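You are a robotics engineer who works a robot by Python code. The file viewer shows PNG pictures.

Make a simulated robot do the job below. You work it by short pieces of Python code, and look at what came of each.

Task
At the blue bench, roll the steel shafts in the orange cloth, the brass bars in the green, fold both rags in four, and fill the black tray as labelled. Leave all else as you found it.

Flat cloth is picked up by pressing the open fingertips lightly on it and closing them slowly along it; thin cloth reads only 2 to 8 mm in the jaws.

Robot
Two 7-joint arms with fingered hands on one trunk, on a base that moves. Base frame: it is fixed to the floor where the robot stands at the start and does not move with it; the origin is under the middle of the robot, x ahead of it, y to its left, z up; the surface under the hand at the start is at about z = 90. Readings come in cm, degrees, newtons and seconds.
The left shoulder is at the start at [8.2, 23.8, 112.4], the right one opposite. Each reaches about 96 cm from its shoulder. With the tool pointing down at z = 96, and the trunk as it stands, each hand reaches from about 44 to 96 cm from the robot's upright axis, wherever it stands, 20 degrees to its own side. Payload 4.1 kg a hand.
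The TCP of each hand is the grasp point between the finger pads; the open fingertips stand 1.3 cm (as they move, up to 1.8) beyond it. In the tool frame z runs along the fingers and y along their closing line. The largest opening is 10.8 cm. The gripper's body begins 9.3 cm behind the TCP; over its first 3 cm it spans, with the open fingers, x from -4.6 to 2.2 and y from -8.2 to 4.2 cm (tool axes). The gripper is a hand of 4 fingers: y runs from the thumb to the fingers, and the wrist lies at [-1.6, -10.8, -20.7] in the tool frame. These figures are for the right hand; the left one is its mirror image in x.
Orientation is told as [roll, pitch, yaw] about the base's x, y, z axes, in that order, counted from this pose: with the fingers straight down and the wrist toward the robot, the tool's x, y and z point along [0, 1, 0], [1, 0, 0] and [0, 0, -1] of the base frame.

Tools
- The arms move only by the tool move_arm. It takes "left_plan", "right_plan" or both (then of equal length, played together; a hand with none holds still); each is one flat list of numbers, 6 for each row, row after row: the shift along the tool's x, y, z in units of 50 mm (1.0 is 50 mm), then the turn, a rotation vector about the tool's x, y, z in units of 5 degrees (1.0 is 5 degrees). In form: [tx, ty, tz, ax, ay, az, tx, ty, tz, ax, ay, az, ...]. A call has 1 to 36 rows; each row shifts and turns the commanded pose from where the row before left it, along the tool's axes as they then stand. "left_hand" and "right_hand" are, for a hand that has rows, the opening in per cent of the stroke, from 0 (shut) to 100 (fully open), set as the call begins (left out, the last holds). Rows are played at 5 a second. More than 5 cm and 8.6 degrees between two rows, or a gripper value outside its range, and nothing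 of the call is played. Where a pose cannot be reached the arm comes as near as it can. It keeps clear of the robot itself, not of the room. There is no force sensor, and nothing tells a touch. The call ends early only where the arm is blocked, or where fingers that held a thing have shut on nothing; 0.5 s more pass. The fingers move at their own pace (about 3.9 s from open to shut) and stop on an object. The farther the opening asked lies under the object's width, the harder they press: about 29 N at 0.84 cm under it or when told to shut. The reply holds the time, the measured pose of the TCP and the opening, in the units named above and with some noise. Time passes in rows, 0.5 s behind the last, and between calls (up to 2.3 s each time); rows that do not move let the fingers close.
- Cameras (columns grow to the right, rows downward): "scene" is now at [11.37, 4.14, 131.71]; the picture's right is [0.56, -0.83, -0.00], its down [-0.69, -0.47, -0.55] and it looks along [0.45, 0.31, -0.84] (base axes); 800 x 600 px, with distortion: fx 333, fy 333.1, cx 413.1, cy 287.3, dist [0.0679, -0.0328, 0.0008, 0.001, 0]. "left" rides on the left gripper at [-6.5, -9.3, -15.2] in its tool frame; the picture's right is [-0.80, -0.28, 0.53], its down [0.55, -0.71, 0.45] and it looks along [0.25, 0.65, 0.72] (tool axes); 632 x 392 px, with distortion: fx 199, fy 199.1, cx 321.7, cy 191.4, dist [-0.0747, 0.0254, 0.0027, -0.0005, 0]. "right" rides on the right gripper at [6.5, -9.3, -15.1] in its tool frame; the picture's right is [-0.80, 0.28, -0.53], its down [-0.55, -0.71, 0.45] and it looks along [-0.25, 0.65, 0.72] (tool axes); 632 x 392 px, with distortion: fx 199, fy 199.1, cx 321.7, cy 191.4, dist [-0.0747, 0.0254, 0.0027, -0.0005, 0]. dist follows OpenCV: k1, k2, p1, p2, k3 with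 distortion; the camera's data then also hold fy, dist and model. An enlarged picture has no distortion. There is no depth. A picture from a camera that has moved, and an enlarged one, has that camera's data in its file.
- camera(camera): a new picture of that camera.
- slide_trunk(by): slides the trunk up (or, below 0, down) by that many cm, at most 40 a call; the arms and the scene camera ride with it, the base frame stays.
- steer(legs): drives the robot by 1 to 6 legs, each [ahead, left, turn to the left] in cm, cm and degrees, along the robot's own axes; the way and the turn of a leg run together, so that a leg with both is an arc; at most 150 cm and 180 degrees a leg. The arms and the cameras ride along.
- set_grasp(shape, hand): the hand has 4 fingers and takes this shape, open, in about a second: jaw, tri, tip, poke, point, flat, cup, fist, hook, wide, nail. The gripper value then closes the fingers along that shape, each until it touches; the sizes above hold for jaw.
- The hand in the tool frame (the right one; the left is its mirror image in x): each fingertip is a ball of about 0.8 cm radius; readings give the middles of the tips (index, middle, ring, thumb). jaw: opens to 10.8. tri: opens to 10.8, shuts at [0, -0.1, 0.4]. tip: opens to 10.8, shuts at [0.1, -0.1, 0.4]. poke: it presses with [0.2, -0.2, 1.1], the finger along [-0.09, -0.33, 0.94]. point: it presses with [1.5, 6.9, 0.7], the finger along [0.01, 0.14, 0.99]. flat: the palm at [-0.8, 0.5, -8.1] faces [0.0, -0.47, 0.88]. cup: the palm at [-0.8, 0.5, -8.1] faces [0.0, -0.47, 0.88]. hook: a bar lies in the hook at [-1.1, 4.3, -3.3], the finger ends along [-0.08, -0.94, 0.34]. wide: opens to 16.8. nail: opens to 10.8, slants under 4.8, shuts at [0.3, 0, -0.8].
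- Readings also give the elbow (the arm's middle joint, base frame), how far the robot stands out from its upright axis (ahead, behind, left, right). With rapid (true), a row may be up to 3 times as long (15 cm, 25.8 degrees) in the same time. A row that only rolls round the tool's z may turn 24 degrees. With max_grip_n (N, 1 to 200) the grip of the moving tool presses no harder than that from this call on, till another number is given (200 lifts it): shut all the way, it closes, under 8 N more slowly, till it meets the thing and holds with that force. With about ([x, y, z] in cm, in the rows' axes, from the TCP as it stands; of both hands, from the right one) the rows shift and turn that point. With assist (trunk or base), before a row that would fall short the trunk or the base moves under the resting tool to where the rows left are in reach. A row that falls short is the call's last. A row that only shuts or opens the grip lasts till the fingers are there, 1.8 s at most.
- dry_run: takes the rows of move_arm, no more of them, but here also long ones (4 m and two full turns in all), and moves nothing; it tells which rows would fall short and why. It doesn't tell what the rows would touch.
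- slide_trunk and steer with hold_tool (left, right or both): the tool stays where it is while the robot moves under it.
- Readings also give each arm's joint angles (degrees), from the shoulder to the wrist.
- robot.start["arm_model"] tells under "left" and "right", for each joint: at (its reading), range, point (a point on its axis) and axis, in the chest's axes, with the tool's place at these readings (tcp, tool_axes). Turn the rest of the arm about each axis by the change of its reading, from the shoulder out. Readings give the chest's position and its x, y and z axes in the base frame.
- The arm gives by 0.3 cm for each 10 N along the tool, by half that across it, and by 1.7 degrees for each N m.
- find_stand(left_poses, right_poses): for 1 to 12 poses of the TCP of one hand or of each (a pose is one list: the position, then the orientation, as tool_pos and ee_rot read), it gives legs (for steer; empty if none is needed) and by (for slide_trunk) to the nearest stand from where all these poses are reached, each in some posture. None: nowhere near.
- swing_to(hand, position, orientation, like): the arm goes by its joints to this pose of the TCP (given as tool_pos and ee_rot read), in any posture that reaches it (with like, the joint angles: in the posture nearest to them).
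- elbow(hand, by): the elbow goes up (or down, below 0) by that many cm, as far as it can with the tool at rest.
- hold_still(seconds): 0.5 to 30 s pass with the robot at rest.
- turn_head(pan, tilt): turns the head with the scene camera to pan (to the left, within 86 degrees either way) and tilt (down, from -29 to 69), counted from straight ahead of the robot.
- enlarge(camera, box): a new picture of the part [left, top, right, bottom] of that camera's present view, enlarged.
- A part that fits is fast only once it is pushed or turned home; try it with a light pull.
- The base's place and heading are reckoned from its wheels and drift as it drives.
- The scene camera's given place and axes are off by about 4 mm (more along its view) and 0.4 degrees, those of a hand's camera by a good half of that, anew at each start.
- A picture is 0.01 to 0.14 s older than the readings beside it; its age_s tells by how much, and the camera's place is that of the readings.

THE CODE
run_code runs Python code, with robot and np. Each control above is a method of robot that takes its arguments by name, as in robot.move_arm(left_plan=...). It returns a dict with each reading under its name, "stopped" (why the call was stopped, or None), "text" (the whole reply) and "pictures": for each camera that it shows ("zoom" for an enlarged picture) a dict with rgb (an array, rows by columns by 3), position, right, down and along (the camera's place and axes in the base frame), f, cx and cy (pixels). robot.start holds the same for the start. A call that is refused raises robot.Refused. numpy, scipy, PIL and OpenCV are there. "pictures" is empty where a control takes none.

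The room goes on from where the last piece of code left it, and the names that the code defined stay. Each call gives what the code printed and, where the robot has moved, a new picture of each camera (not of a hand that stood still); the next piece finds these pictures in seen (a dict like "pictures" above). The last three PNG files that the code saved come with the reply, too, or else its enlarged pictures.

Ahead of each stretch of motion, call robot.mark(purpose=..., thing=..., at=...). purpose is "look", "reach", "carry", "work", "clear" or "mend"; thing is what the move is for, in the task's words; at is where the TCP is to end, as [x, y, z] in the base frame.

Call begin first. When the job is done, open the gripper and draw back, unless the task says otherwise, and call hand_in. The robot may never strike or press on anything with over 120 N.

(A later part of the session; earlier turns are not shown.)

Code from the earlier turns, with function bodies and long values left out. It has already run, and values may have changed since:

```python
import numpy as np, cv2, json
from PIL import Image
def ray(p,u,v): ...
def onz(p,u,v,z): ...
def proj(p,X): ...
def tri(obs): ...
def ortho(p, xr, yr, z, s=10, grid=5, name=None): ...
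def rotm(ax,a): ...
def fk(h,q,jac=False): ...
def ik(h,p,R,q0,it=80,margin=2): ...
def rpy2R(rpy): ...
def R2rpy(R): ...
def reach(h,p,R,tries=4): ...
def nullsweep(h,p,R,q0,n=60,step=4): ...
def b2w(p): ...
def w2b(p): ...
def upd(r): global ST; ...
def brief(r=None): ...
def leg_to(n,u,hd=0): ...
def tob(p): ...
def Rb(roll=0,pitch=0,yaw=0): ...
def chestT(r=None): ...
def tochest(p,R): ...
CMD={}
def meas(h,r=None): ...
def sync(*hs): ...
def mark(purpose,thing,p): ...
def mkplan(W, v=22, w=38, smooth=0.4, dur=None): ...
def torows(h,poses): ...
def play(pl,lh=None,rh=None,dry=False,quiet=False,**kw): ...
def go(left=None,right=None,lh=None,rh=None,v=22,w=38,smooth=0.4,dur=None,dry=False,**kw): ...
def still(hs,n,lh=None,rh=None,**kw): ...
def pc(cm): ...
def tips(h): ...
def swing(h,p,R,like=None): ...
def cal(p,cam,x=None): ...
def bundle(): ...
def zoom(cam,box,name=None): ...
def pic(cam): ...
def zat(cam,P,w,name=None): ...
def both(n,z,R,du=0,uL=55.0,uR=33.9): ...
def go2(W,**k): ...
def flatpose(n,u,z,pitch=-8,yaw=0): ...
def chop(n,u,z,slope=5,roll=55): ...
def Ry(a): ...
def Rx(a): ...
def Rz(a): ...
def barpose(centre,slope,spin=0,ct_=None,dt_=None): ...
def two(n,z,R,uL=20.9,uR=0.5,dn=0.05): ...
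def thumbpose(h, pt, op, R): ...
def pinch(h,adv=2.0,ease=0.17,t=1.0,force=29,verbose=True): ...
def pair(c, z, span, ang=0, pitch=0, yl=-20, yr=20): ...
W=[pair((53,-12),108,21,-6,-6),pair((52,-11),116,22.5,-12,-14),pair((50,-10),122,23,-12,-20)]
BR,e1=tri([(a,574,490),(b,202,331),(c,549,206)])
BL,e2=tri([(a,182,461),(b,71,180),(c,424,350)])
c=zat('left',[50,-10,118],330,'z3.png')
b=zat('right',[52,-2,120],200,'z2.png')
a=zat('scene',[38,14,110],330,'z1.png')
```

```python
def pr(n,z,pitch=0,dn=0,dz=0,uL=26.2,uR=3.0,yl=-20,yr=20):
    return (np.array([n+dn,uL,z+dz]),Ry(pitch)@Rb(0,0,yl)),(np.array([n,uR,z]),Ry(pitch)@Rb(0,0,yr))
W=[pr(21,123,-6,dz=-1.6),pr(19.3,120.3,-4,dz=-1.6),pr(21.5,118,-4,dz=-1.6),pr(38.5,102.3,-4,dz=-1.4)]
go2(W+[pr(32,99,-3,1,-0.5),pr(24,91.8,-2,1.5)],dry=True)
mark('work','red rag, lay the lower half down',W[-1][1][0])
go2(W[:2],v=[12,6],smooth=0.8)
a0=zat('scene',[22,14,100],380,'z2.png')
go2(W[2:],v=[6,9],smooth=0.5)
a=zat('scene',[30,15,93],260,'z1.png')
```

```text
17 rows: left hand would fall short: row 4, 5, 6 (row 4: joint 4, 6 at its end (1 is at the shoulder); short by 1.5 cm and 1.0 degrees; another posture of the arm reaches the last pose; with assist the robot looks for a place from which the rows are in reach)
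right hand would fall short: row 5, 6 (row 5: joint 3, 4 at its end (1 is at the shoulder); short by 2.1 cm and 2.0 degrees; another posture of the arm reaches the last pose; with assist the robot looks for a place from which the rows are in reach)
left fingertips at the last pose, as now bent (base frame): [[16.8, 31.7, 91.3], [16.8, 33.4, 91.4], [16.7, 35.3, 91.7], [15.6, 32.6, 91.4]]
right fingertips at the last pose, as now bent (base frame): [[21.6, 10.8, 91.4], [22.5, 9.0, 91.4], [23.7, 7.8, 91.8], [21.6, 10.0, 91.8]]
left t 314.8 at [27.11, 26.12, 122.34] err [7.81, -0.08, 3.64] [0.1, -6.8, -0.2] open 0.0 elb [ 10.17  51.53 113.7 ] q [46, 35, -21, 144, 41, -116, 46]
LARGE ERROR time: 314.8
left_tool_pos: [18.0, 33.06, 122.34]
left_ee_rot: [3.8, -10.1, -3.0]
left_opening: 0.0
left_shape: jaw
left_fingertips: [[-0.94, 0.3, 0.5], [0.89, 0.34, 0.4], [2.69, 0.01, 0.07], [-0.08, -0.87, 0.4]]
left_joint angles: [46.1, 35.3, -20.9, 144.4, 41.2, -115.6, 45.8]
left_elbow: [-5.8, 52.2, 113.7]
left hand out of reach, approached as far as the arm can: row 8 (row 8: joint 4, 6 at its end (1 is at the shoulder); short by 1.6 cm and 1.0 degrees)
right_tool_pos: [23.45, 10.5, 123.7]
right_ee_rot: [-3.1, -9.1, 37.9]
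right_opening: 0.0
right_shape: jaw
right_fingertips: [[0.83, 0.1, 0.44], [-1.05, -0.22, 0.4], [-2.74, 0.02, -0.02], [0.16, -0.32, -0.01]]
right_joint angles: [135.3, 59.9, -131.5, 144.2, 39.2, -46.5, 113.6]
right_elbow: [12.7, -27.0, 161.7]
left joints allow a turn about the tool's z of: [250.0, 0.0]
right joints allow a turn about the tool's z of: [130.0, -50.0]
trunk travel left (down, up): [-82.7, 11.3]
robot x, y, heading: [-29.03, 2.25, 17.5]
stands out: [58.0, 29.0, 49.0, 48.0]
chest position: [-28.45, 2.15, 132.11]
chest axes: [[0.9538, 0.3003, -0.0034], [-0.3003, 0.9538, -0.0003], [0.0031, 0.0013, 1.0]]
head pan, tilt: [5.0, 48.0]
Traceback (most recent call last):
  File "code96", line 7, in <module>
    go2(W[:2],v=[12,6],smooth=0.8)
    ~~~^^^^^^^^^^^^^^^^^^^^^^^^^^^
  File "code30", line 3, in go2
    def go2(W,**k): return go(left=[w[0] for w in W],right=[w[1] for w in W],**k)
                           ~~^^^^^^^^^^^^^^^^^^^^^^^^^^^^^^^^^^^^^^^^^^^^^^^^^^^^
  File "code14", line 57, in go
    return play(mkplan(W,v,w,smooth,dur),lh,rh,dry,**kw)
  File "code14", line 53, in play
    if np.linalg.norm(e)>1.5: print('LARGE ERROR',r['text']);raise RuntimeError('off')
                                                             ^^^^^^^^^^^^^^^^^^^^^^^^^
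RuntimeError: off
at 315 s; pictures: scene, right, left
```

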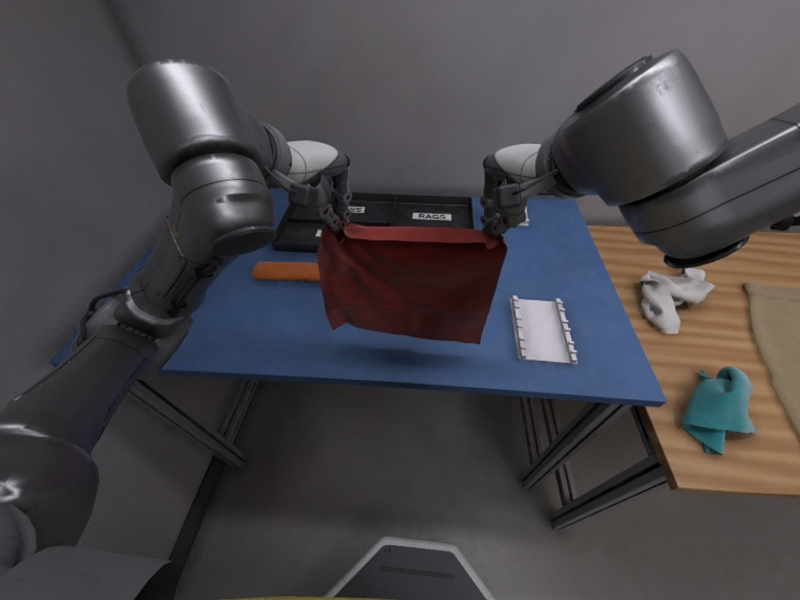

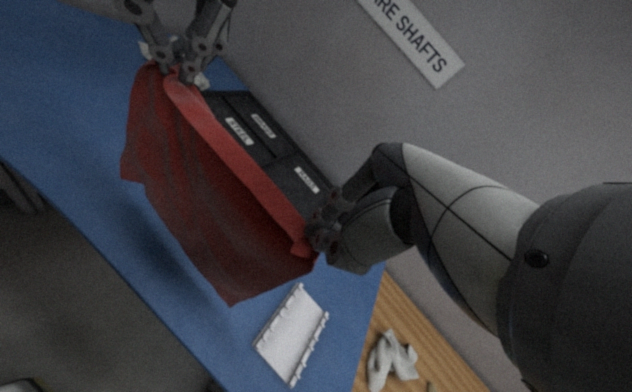

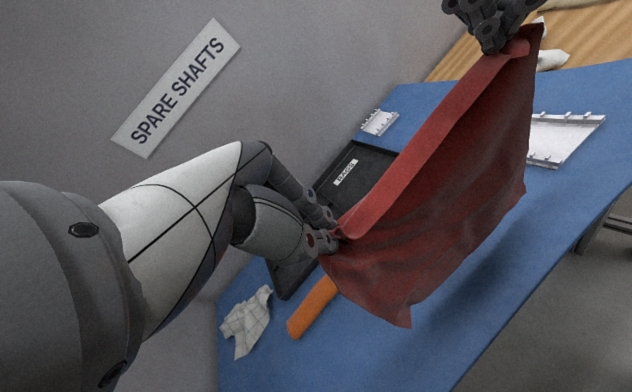

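```python
def chk(left=None,right=None,**k):
    W={h:L for h,L in(('left',left),('right',right)) if L}
    pl=mkplan(W);N=len(next(iter(pl.values())))
    r=robot.dry_run(**{h+'_plan':torows(h,P[::-1][::int(np.ceil(N/36))][::-1]) for h,P in pl.items()})
    if 'every row is in reach' not in r['text']: print(r['text']);raise RuntimeError('not in reach')
def chk2(W): chk(left=[w[0] for w in W],right=[w[1] for w in W])
mark('carry','red rag over the bench front',[18,3,123.7])
upd(robot.steer(legs=[[-8,0,0]]));brief();sync()
W=[pr(19.3,120.3,-8,dz=-1.6),pr(21.5,118,-6,dz=-1.6),pr(38.5,102.3,-4,dz=-1.4)]
chk2(W+[pr(32,99,-3,1,-0.5),pr(24,91.8,-2,1.5)])
mark('work','red rag, lay the lower half down',W[-1][1][0])
go2(W[:1],v=5,smooth=0.6)
a=zat('scene',[22,14,100],330,'z1.png')
```

```text
t 317.1 stopped None | robot n,u,hd [-34.36  10.17] 0.2 out [58.0, 29.0, 49.0, 48.0] chest z 132.11
  left nuz [19.3, 26.18, 122.3] rpy [  3.8 -10.  -20.4] open 0.0 jaw q [46.1, 35.3, -21.0, 144.2, 41.1, -115.5, 45.7] elb [  2.23  51.62 113.6 ]
  right nuz [17.76, 3.0, 123.68] rpy [-3.1 -9.1 20.5] open 0.0 jaw q [135.2, 59.9, -131.5, 144.1, 39.2, -46.4, 113.5] elb [ -3.76 -29.54 161.6 ]
left t 319.3 at [19.32, 26.17, 118.72] err [0.02, -0.03, 0.02] [0.2, 0.1, -0.0] open 0.0 elb [  0.15  56.68 116.  ] q [45, 45, -29, 144, 43, -105, 53]
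right t 319.3 at [19.3, 3.04, 120.29] err [-0.0, 0.04, -0.01] [-0.0, 0.2, -0.2] open 0.0 elb [ -1.05 -28.92 159.6 ] q [130, 58, -132, 141, 36, -46, 115]
at 320 s; pictures: scene, right, left, z1.png
```

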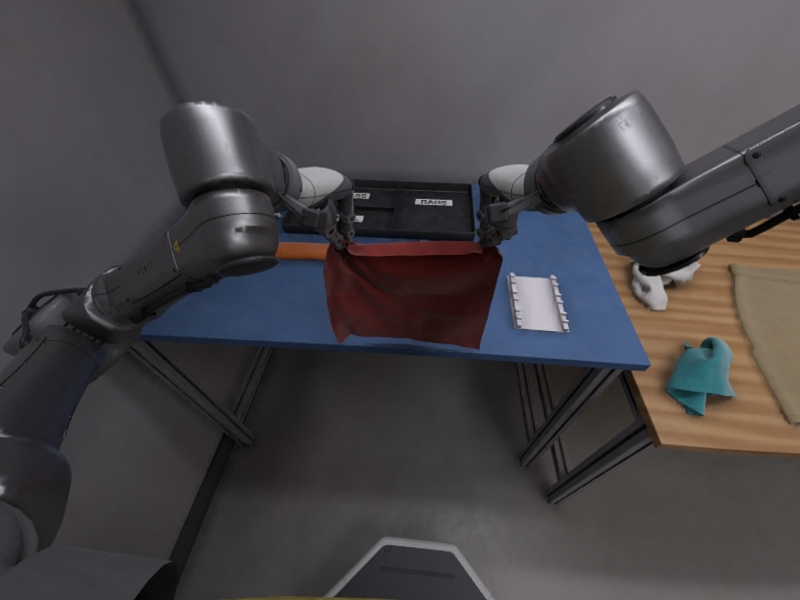

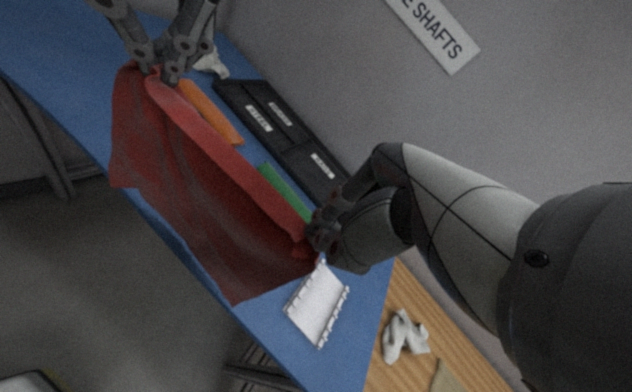

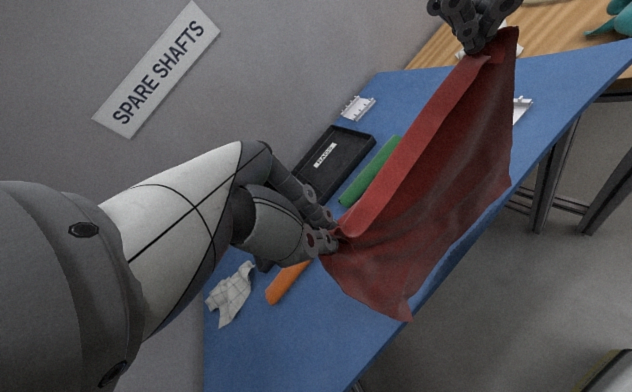

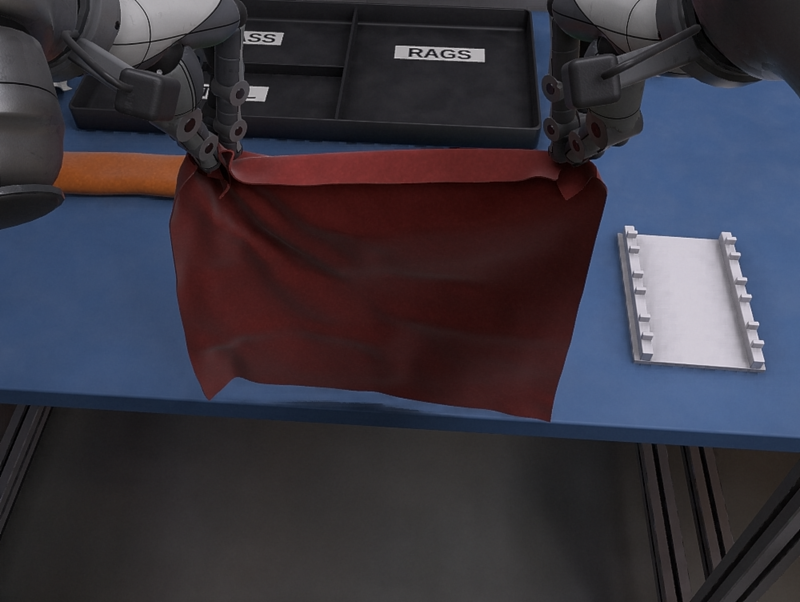

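```python
W=[pr(23,118,-6,dz=-1.6),pr(39.5,102.3,-4,dz=-1.4)]
chk2(W)
go2(W,v=[6,9],smooth=0.5)
a=zat('scene',[28,15,92],230,'z1.png');b=pic('right');c=pic('left')
ortho(pic('scene'),(12,48),(-10,40),90.1,s=16,name='o.png');
```

```text
left t 326.1 at [39.49, 26.17, 100.91] err [-0.01, -0.03, 0.01] [0.1, 0.0, -0.1] open 0.0 elb [  1.54  51.1  112.1 ] q [45, 35, -41, 97, 34, -70, 32]
right t 326.1 at [39.46, 3.0, 102.34] err [-0.04, 0.0, 0.04] [-0.3, 0.1, 0.0] open 0.0 elb [ 10.33 -24.11 142.1 ] q [99, 41, -124, 96, 36, -30, 100]
at 326 s; pictures: scene, right, left, z1.png, o.png
```

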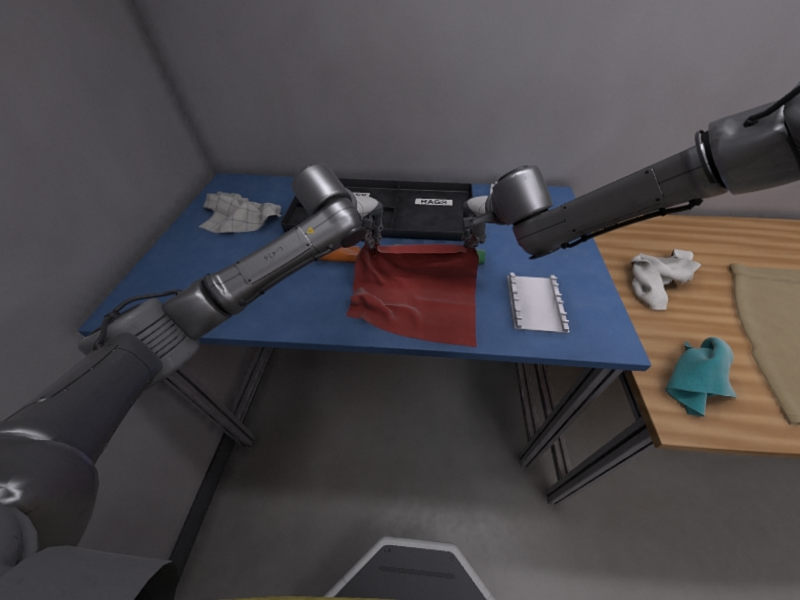

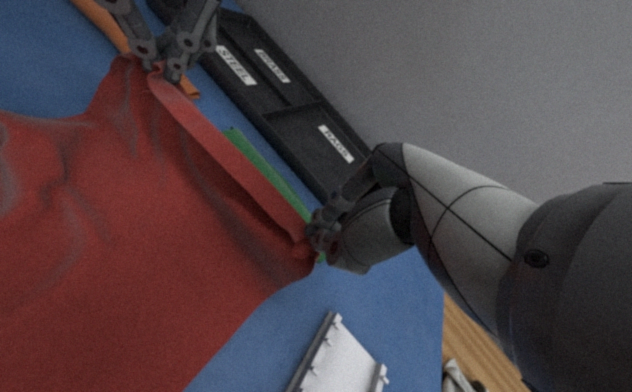

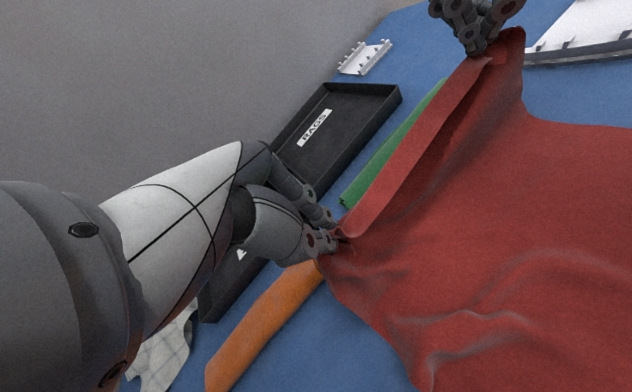

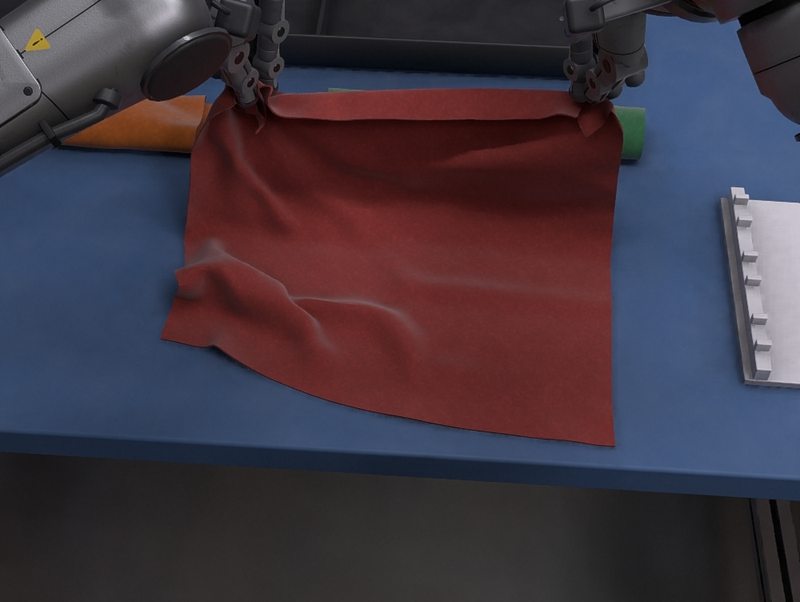

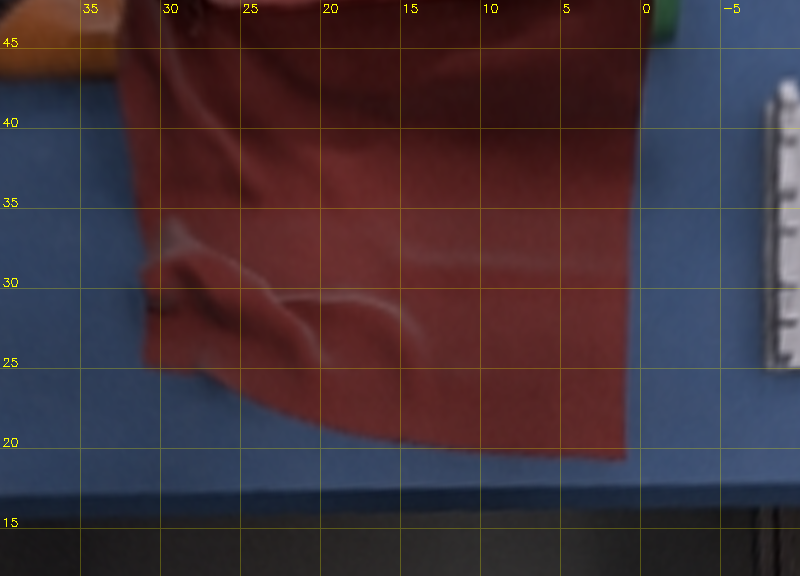

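```python
W=[pr(44.5,103.2,-4,dz=0.3)]
chk2(W)
mark('work','red rag, draw the lower half smooth',W[-1][1][0])
go2(W,v=6,smooth=0.4)
a=zat('scene',[31,15,92],230,'z1.png')
ortho(pic('scene'),(12,48),(-10,40),90.1,s=16,name='o.png');
```

```text
left t 328.1 at [44.52, 26.21, 103.51] err [0.02, 0.01, 0.01] [0.1, 0.0, -0.0] open 0.0 elb [  4.77  48.72 115.2 ] q [52, 33, -41, 86, 38, -68, 28]
right t 328.1 at [44.52, 3.01, 103.27] err [0.02, 0.01, 0.07] [-0.3, 0.1, 0.0] open 0.0 elb [ 11.13 -21.23 142.  ] q [100, 37, -126, 86, 47, -23, 92]
at 328 s; pictures: scene, right, left, z1.png, o.png
```

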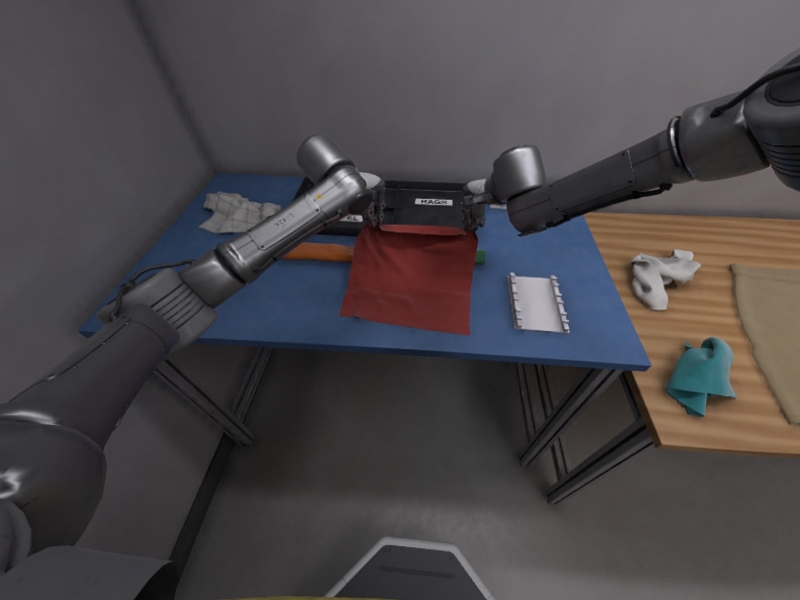

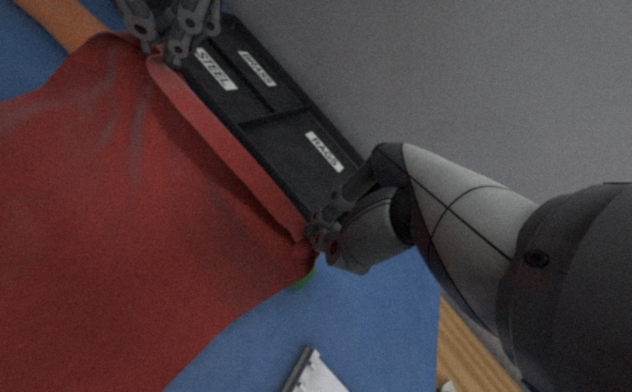

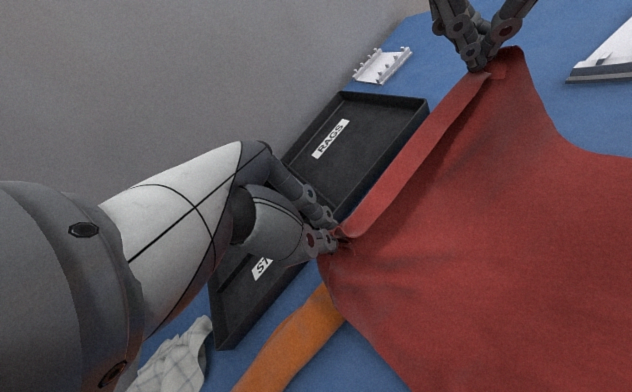

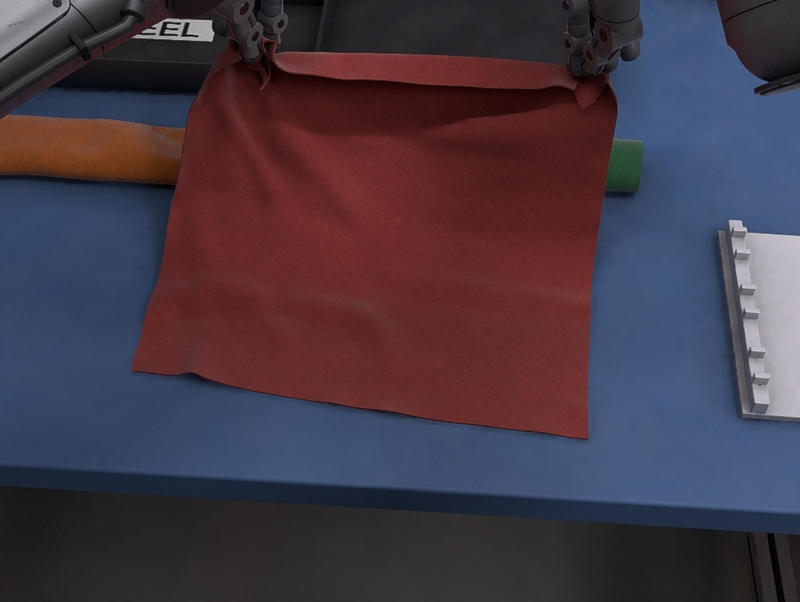

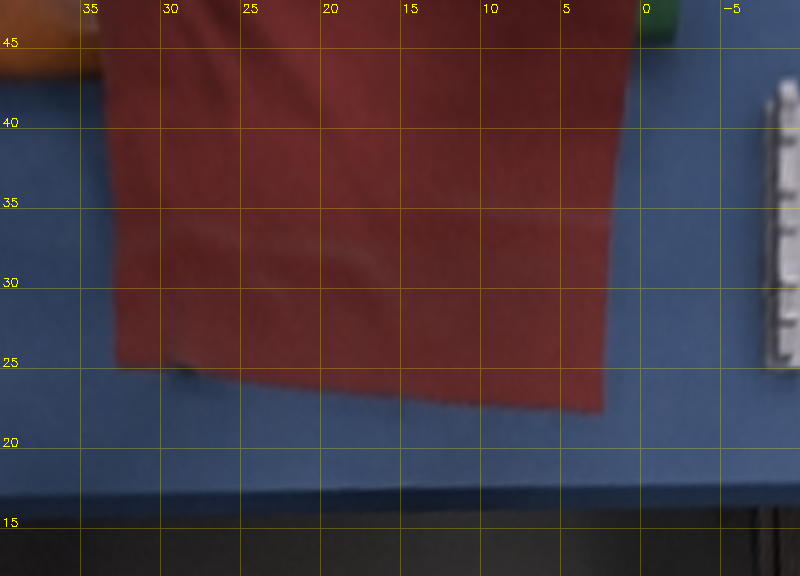

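```python
BLr=onz(a,132,371,90.1);BRr=onz(a,588,439,90.1);print(BLr,BRr,np.linalg.norm(BLr-BRr))
def pr2(nR,zR,nL,zL,uR,uL,pitch=-3,ang=-3):
    return (np.array([nL,uL,zL]),Rz(ang)@Ry(pitch)@Rb(0,0,-20)),(np.array([nR,uR,zR]),Rz(ang)@Ry(pitch)@Rb(0,0,22))
W=[pr2(40,102,42,100.8,3.8,27),pr2(35,101.2,38,99.8,4.5,27.6),pr2(30.6,98.2,34.4,97.2,5.0,28.0),pr2(28,94.8,32.2,94.3,5.2,28.2),pr2(27.2,92.6,31.6,92.6,5.2,28.2)]
chk2(W)
mark('work','red rag, fold it in half',W[-1][1][0])
go2(W,v=[8,8,8,7,5],smooth=0.5)
a=zat('scene',[30,17,92],200,'z1.png');b=zat('right',[27,24,91],380,'z2.png');c=zat('left',[25,8,91],380,'z3.png')
```

```text
[24.89 32.6  90.1 ] [22.08  2.22 90.1 ] 30.50657137451566
left t 332.1 at [31.61, 28.21, 92.64] err [0.01, 0.01, 0.04] [0.1, -0.0, -0.1] open 0.0 elb [ -5.76  54.56 107.2 ] q [31, 38, -42, 106, 29, -66, 32]
right t 332.1 at [27.2, 5.24, 92.59] err [-0.0, 0.04, -0.01] [-0.3, 0.1, -0.1] open 0.0 elb [ 10.46 -26.36 133.3 ] q [85, 41, -120, 110, 17, -49, 113]
at 332 s; pictures: scene, right, left, z1.png, z2.png, z3.png
```

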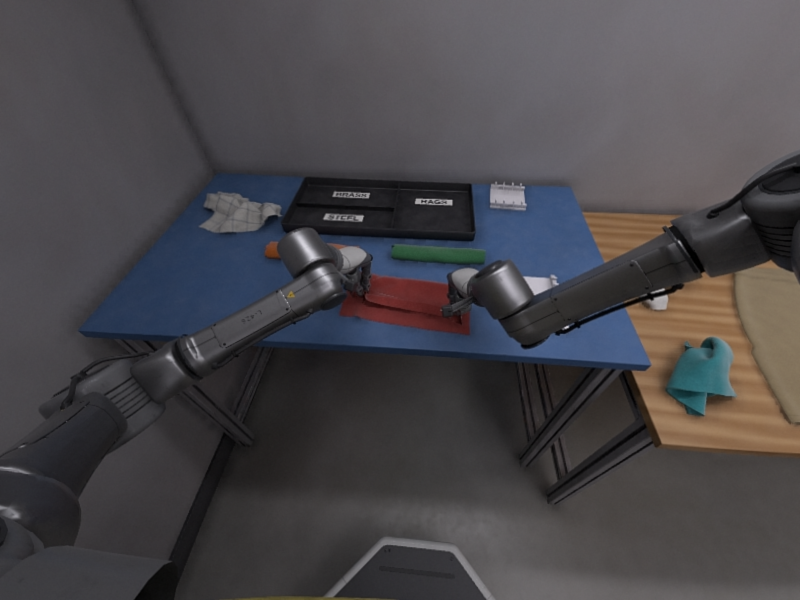

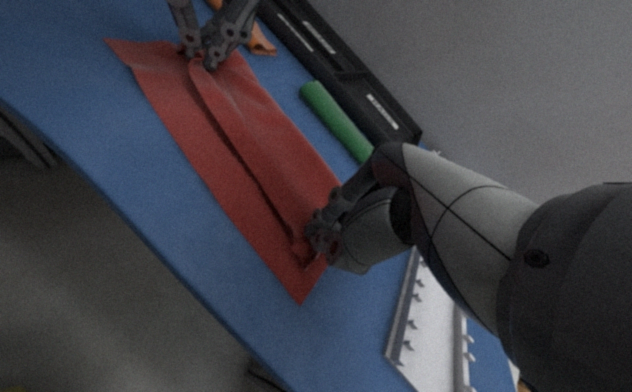

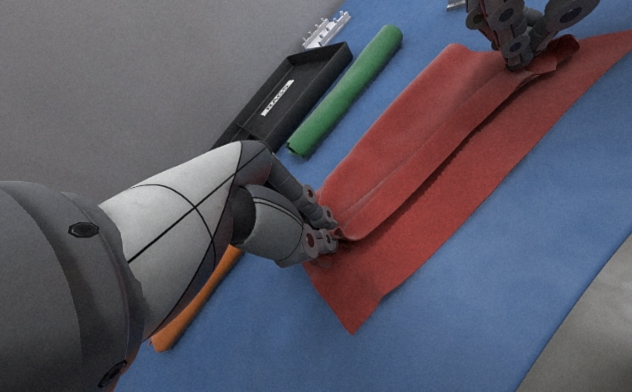

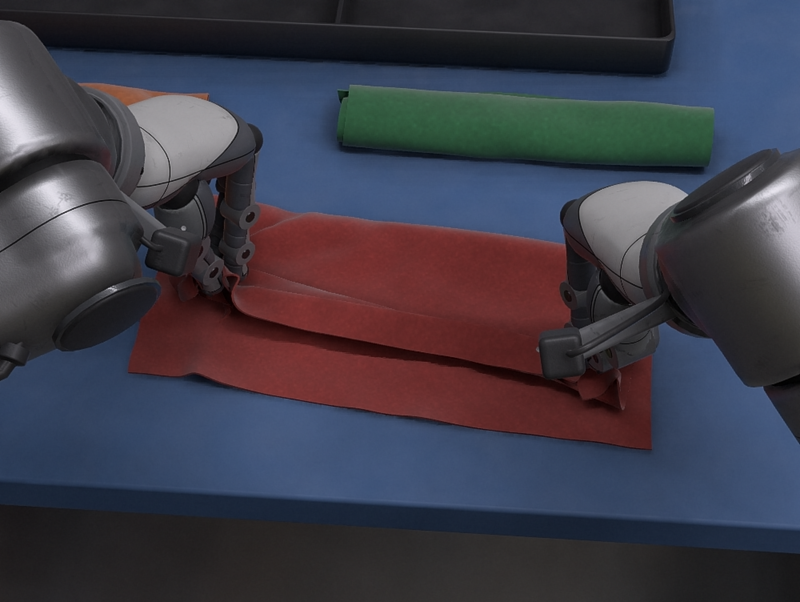

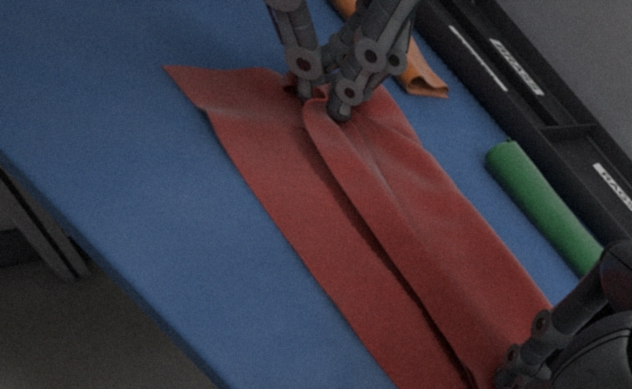

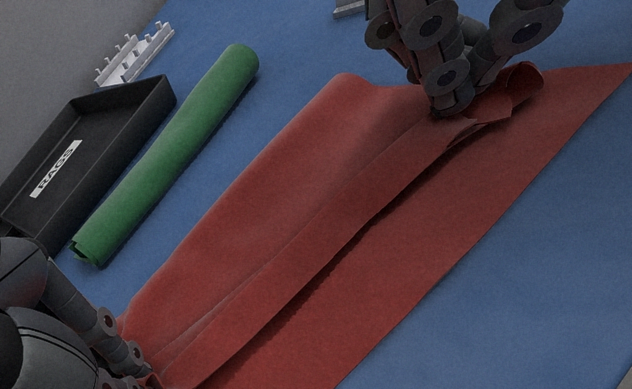

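```python
W=[pr2(26.8,93.7,31.1,93.7,5.2,28.3,12),pr2(24.2,93.7,28.0,93.7,5.2,28.4,20),pr2(25.4,91.9,29.2,91.9,5.2,28.4,8)]
chk2(W)
mark('work','red rag, fold it in half',W[-1][1][0])
go2(W,v=[5,5,3],w=25,smooth=0.4)
a=zat('scene',[28,17,92],200,'z1.png');b=zat('right',[27,24,91],380,'z2.png');c=zat('left',[25,8,91],380,'z3.png')
```

```text
left t 335.2 at [29.2, 28.43, 91.92] err [-0.0, 0.03, 0.02] [0.1, -0.2, -0.1] open 0.0 elb [ -4.37  54.64 108.6 ] q [34, 39, -42, 105, 39, -73, 32]
right t 335.2 at [25.41, 5.2, 91.89] err [0.01, -0.0, -0.01] [-0.0, -0.0, -0.2] open 0.0 elb [ 10.73 -25.51 135.3 ] q [88, 40, -122, 110, 31, -40, 107]
at 335 s; pictures: scene, right, left, z1.png, z2.png, z3.png
```

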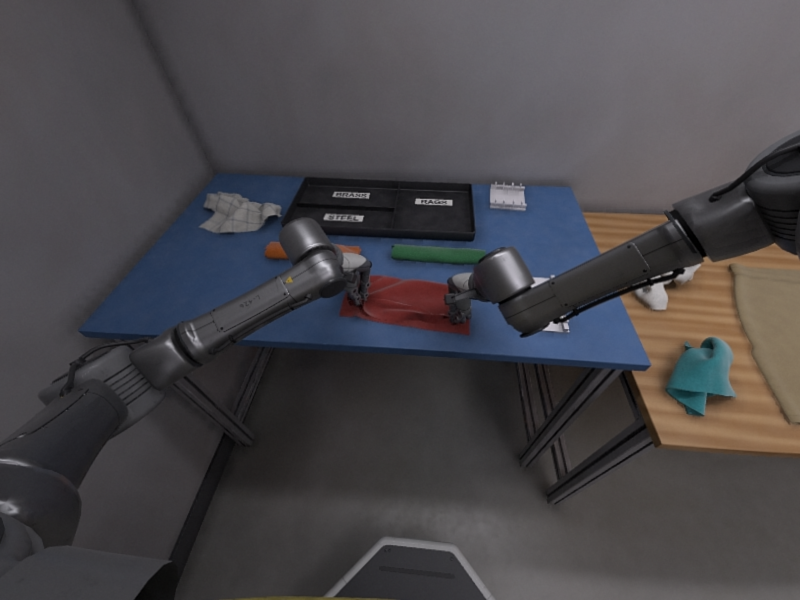

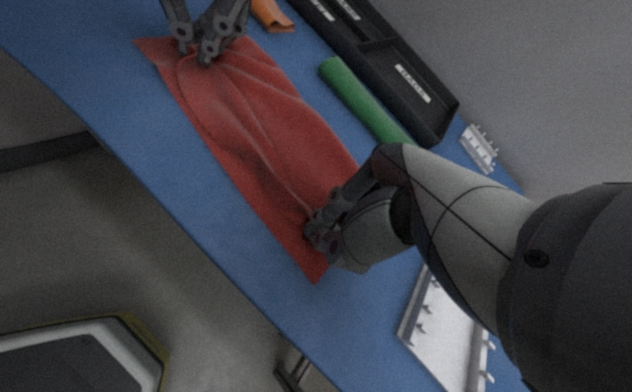

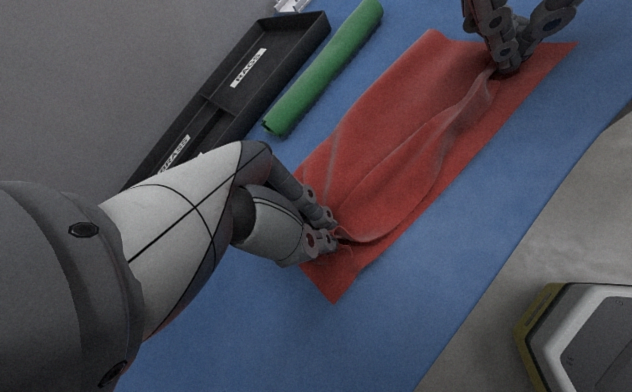

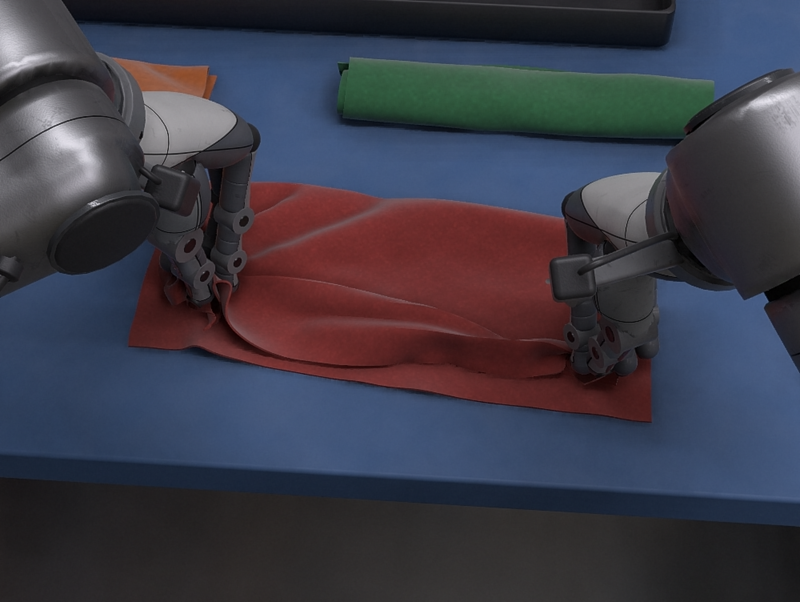

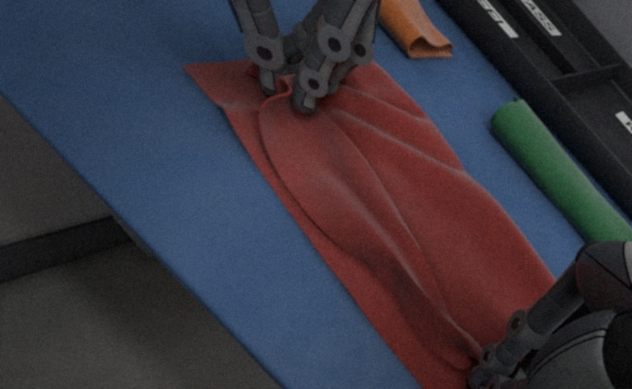

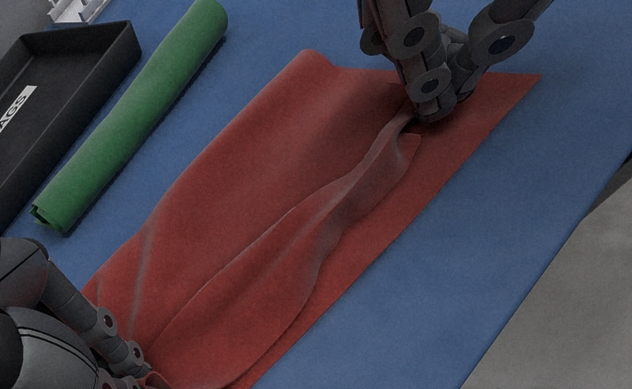

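```python
import inspect
brief()
p=pic('scene');Image.fromarray(p['rgb']).save('s.png')
z=zat('scene',[30,17,91],300,'z.png')
ortho(p,(15,85),(-20,90),90.3,s=10,name='o.png')
```

```text
t 335.2 stopped None | robot n,u,hd [-34.32  10.17] 0.2 out [70.0, 29.0, 52.0, 44.0] chest z 132.12
  left nuz [29.2, 28.43, 91.92] rpy [ -2.6   7.4 -23.3] open 0.0 jaw q [33.9, 39.0, -42.2, 105.4, 39.3, -73.3, 31.6] elb [ -4.37  54.64 108.6 ]
  right nuz [25.41, 5.2, 91.89] rpy [ 3.   7.4 19. ] open 0.0 jaw q [88.3, 40.4, -121.5, 109.5, 30.9, -39.9, 107.3] elb [ 10.73 -25.51 135.3 ]
at 335 s; pictures: s.png, z.png, o.png
```

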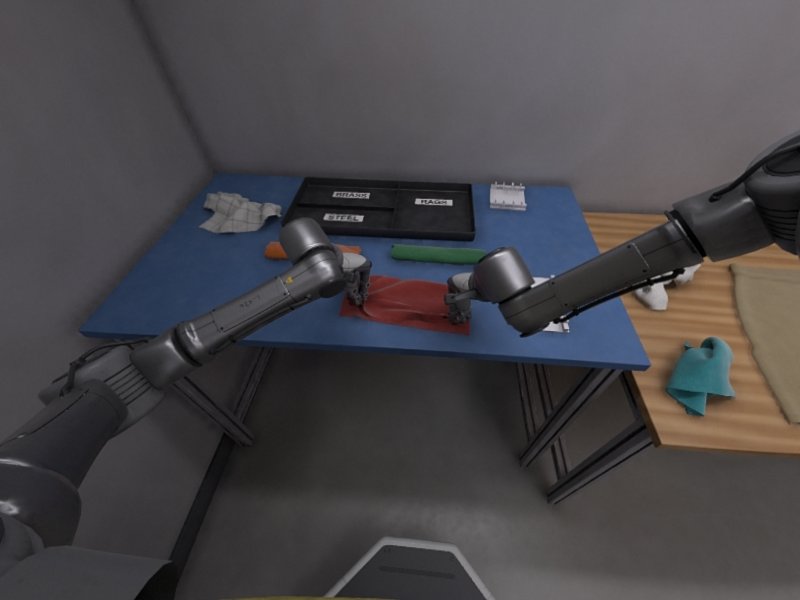

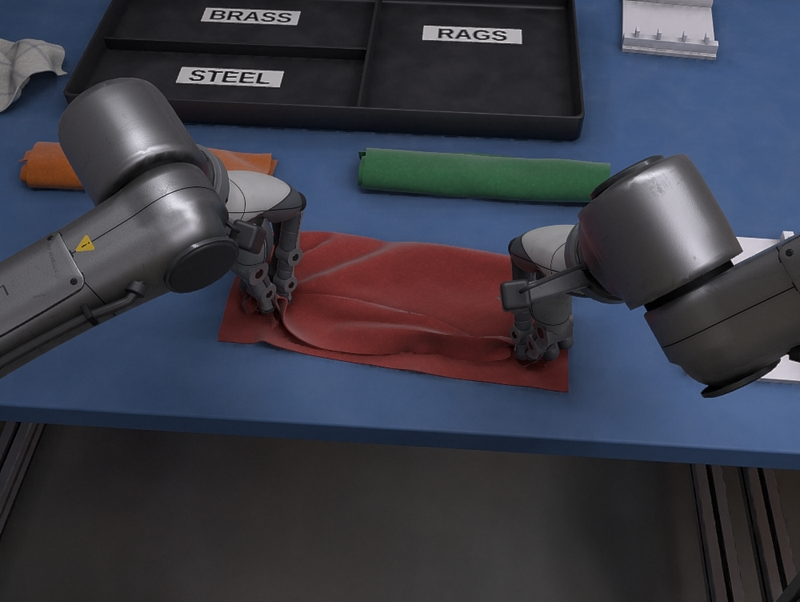

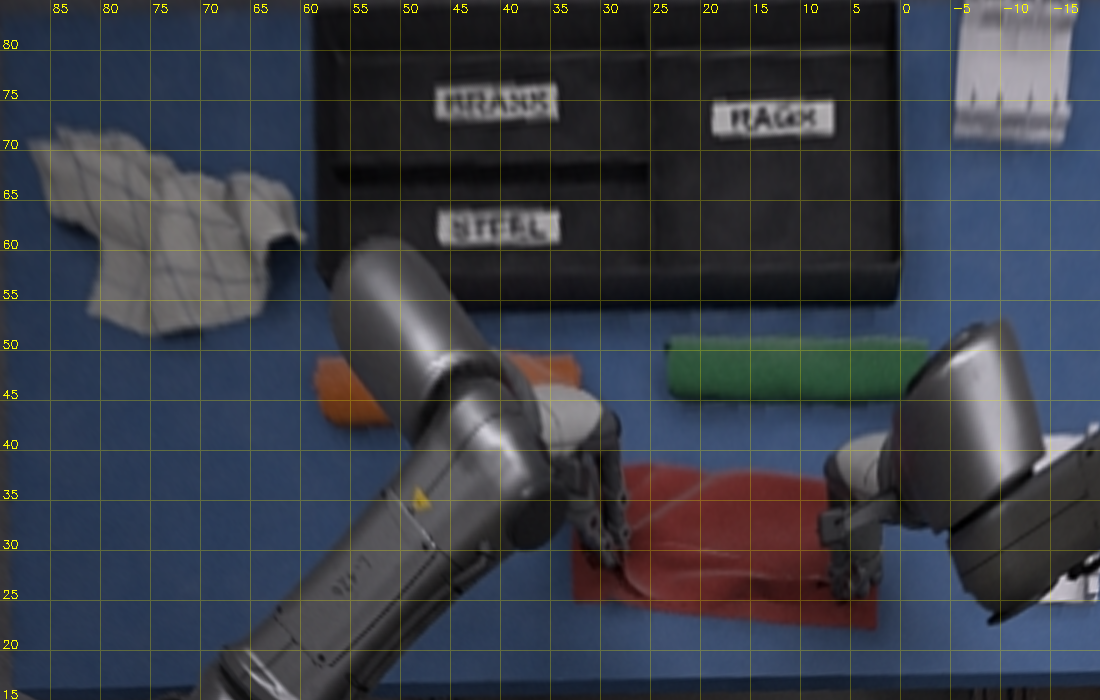

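```python
zl=zat('left',[27.5,29,91],200,'zl.png')
zr=zat('right',[24.5,5,91],200,'zr.png')
z=zat('scene',[28,18,91],170,'z.png')
print(tips('left'),tips('right'))
```

```text
[[29.14 27.54 91.42]
 [29.8  29.11 91.44]
 [30.25 30.9  91.73]
 [28.32 28.7  91.64]] [[25.18  6.15 91.57]
 [24.99  3.91 91.86]
 [26.3   2.61 91.77]
 [25.06  5.25 91.95]]
at 335 s; pictures: zl.png, zr.png, z.png
```

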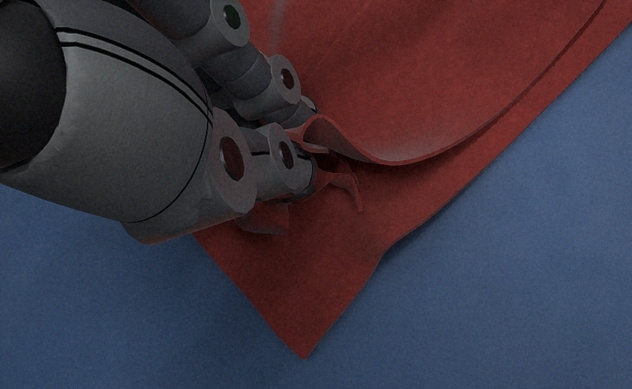

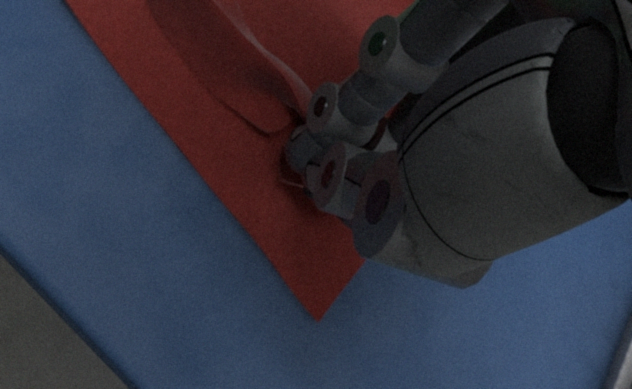

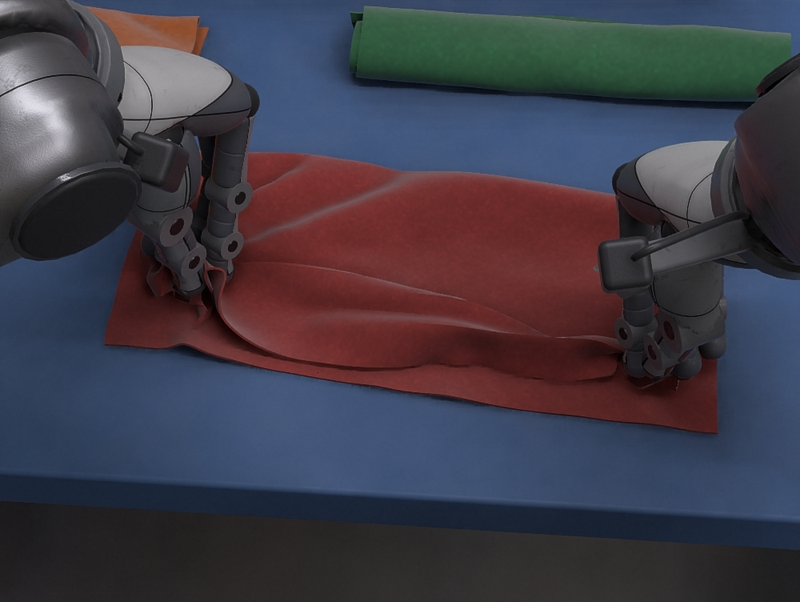

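```python
RL=Rb(0,0,-23)@np.eye(3)
RL=Rz(-23)@Ry(-8)@Rb(0,0,0); RR=Rz(19)@Ry(-8)@Rb(0,0,0)
L0=thumbpose('left',[28.1,28.9,91.25],0.1,RL);R0=thumbpose('right',[24.8,5.1,91.3],0.1,RR)
L1=thumbpose('left',[26.1,30.6,91.15],3.2,RL);R1=thumbpose('right',[23.3,3.7,91.15],3.2,RR)
print(L0[0],R0[0],L1[0],R1[0])
chk2([(L0,R0),(L1,R1)])
mark('work','red rag: lay the corners out',L1[0])
go2([(L0,R0)],dur=[0.6])
print(tips('left'),tips('right'))
go2([(L1,R1)],lh=pc(3.2),rh=pc(3.2),dur=[1.2])
brief();print(tips('left'),tips('right'))
zl=zat('left',[27.5,29,91],200,'zl.png')
zr=zat('right',[24.5,5,91],200,'zr.png')
z=zat('scene',[28,18,91],170,'z.png')
```

```text
[28.79 28.53 91.63] [25.52  5.42 91.68] [28.21 29.63 91.75] [25.47  4.52 91.75]
Traceback (most recent call last):
  File "code14", line 57, in go
    return play(mkplan(W,v,w,smooth,dur),lh,rh,dry,**kw)
  File "code14", line 51, in play
    p,R=meas(h);e=p-CMD[h][0];ea=np.degrees(Rot.from_matrix(R@CMD[h][1].T).as_rotvec())
        ~~~~^^^
  File "code14", line 6, in meas
    return w2b(r[h+'_tool_pos']),BM.T@rpy2R(r[h+'_ee_rot'])
                                      ~~~~~^^^^^^^^^^^^^^^^
  File "code5", line 42, in rpy2R
    def rpy2R(rpy): return Rot.from_euler('xyz',rpy,degrees=True).as_matrix()@R0
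                           ~~~~~~~~~~~~~~~~~~~~~~~~~~~~~~~~~~~~~~~~~~~~~~~~~~^~~
ValueError: setting an array element with a sequence. The requested array has an inhomogeneous shape after 2 dimensions. The detected shape was (2, 3) + inhomogeneous part.
at 337 s; pictures: scene, right, left
```

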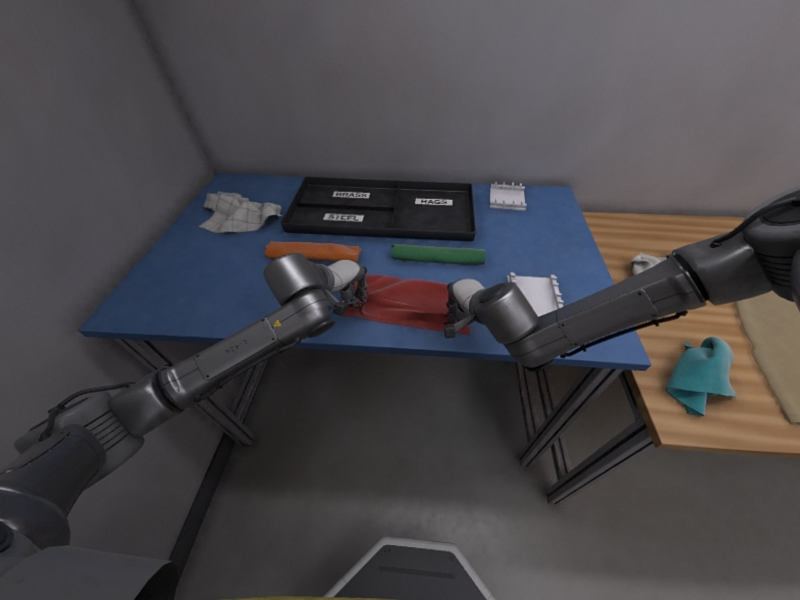

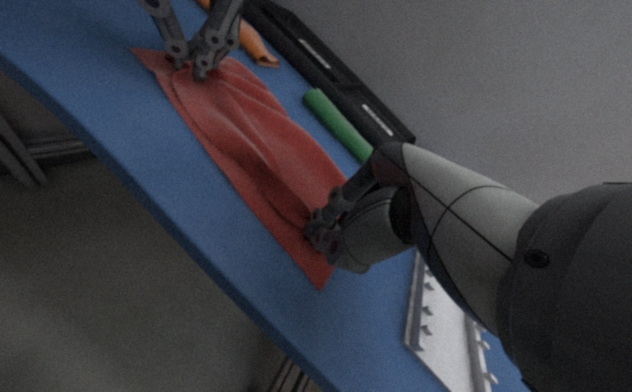

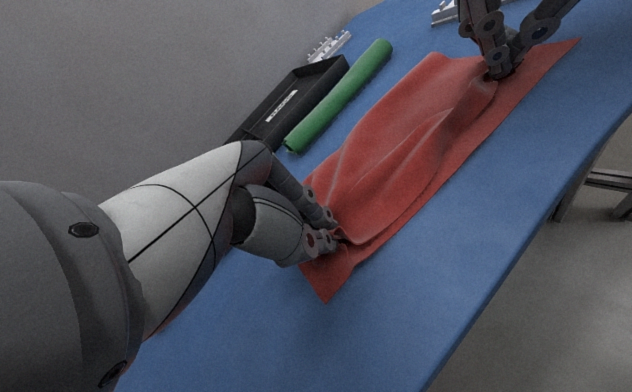

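```python
R0=np.array([[0,1,0],[1,0,0],[0,0,-1.]])
import types
used=set()
for k,f in list(globals().items()):
    if isinstance(f,types.FunctionType):
        used|={n for n in f.__code__.co_names if n in globals() and not isinstance(globals()[n],(types.FunctionType,types.ModuleType))}
print(used)
brief();print(CMD['left'][0],CMD['right'][0]);print(tips('left'),tips('right'))
```

```text
{'TIPLOG', 'OBS', 'robot', 'BM', 'R0', 'ct', 'dt', 'r_', 'Rot', 'x', 'ST', 'ARM', 'CAL', 'RING', 'CMD', 'Slerp', 'T', 'REF'}
t 336.7 stopped None | robot n,u,hd [-34.32  10.17] 0.2 out [68.0, 29.0, 54.0, 47.0] chest z 132.02
  left nuz [28.79, 28.55, 91.69] rpy [  0.   -7.8 -23.3] open 0.0 jaw q [24.3, 39.7, -41.0, 111.1, 22.9, -60.0, 33.8] elb [ -9.77  56.14 105.5 ]
  right nuz [25.51, 5.47, 91.67] rpy [-0.2 -7.6 19. ] open 0.0 jaw q [79.1, 42.3, -117.5, 112.2, 6.4, -53.8, 115.8] elb [  9.44 -28.25 129.9 ]
[28.79 28.53 91.63] [25.52  5.42 91.68]
[[28.86 27.64 91.25]
 [29.5  29.22 91.34]
 [29.87 31.02 91.62]
 [28.02 28.8  91.18]] [[25.36  6.44 91.33]
 [25.11  4.18 91.49]
 [26.41  2.89 91.7 ]
 [25.15  5.52 91.64]]
at 337 s; pictures: none, as the robot has not moved
```

```python
mark('work','red rag: lay the corners out',L1[0])
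go2([(L1,R1)],lh=pc(3.2),rh=pc(3.2),dur=[1.2])
print(tips('left'),tips('right'))
zl=zat('left',[27.5,29,91],200,'zl.png')
zr=zat('right',[24.5,5,91],200,'zr.png')
z=zat('scene',[28,18,91],170,'z.png')
```

```text
left t 339.6 at [28.19, 29.74, 91.71] err [-0.02, 0.11, -0.04] [-0.0, 0.2, -0.2] open 3.33 elb [-10.67  56.94 105.8 ] q [23, 41, -40, 112, 24, -59, 33]
right t 339.6 at [25.4, 4.55, 91.76] err [-0.07, 0.03, 0.01] [-0.2, 0.0, -0.0] open 3.13 elb [  9.11 -28.98 130.2 ] q [79, 43, -118, 113, 5, -53, 116]
[[30.1  28.05 91.64]
 [30.74 29.73 91.65]
 [31.41 31.28 92.11]
 [26.12 30.85 91.1 ]] [[27.41  6.22 91.7 ]
 [27.94  4.33 91.75]
 [28.54  2.68 92.11]
 [23.2   3.52 91.15]]
at 340 s; pictures: scene, right, left, zl.png, zr.png, z.png
```

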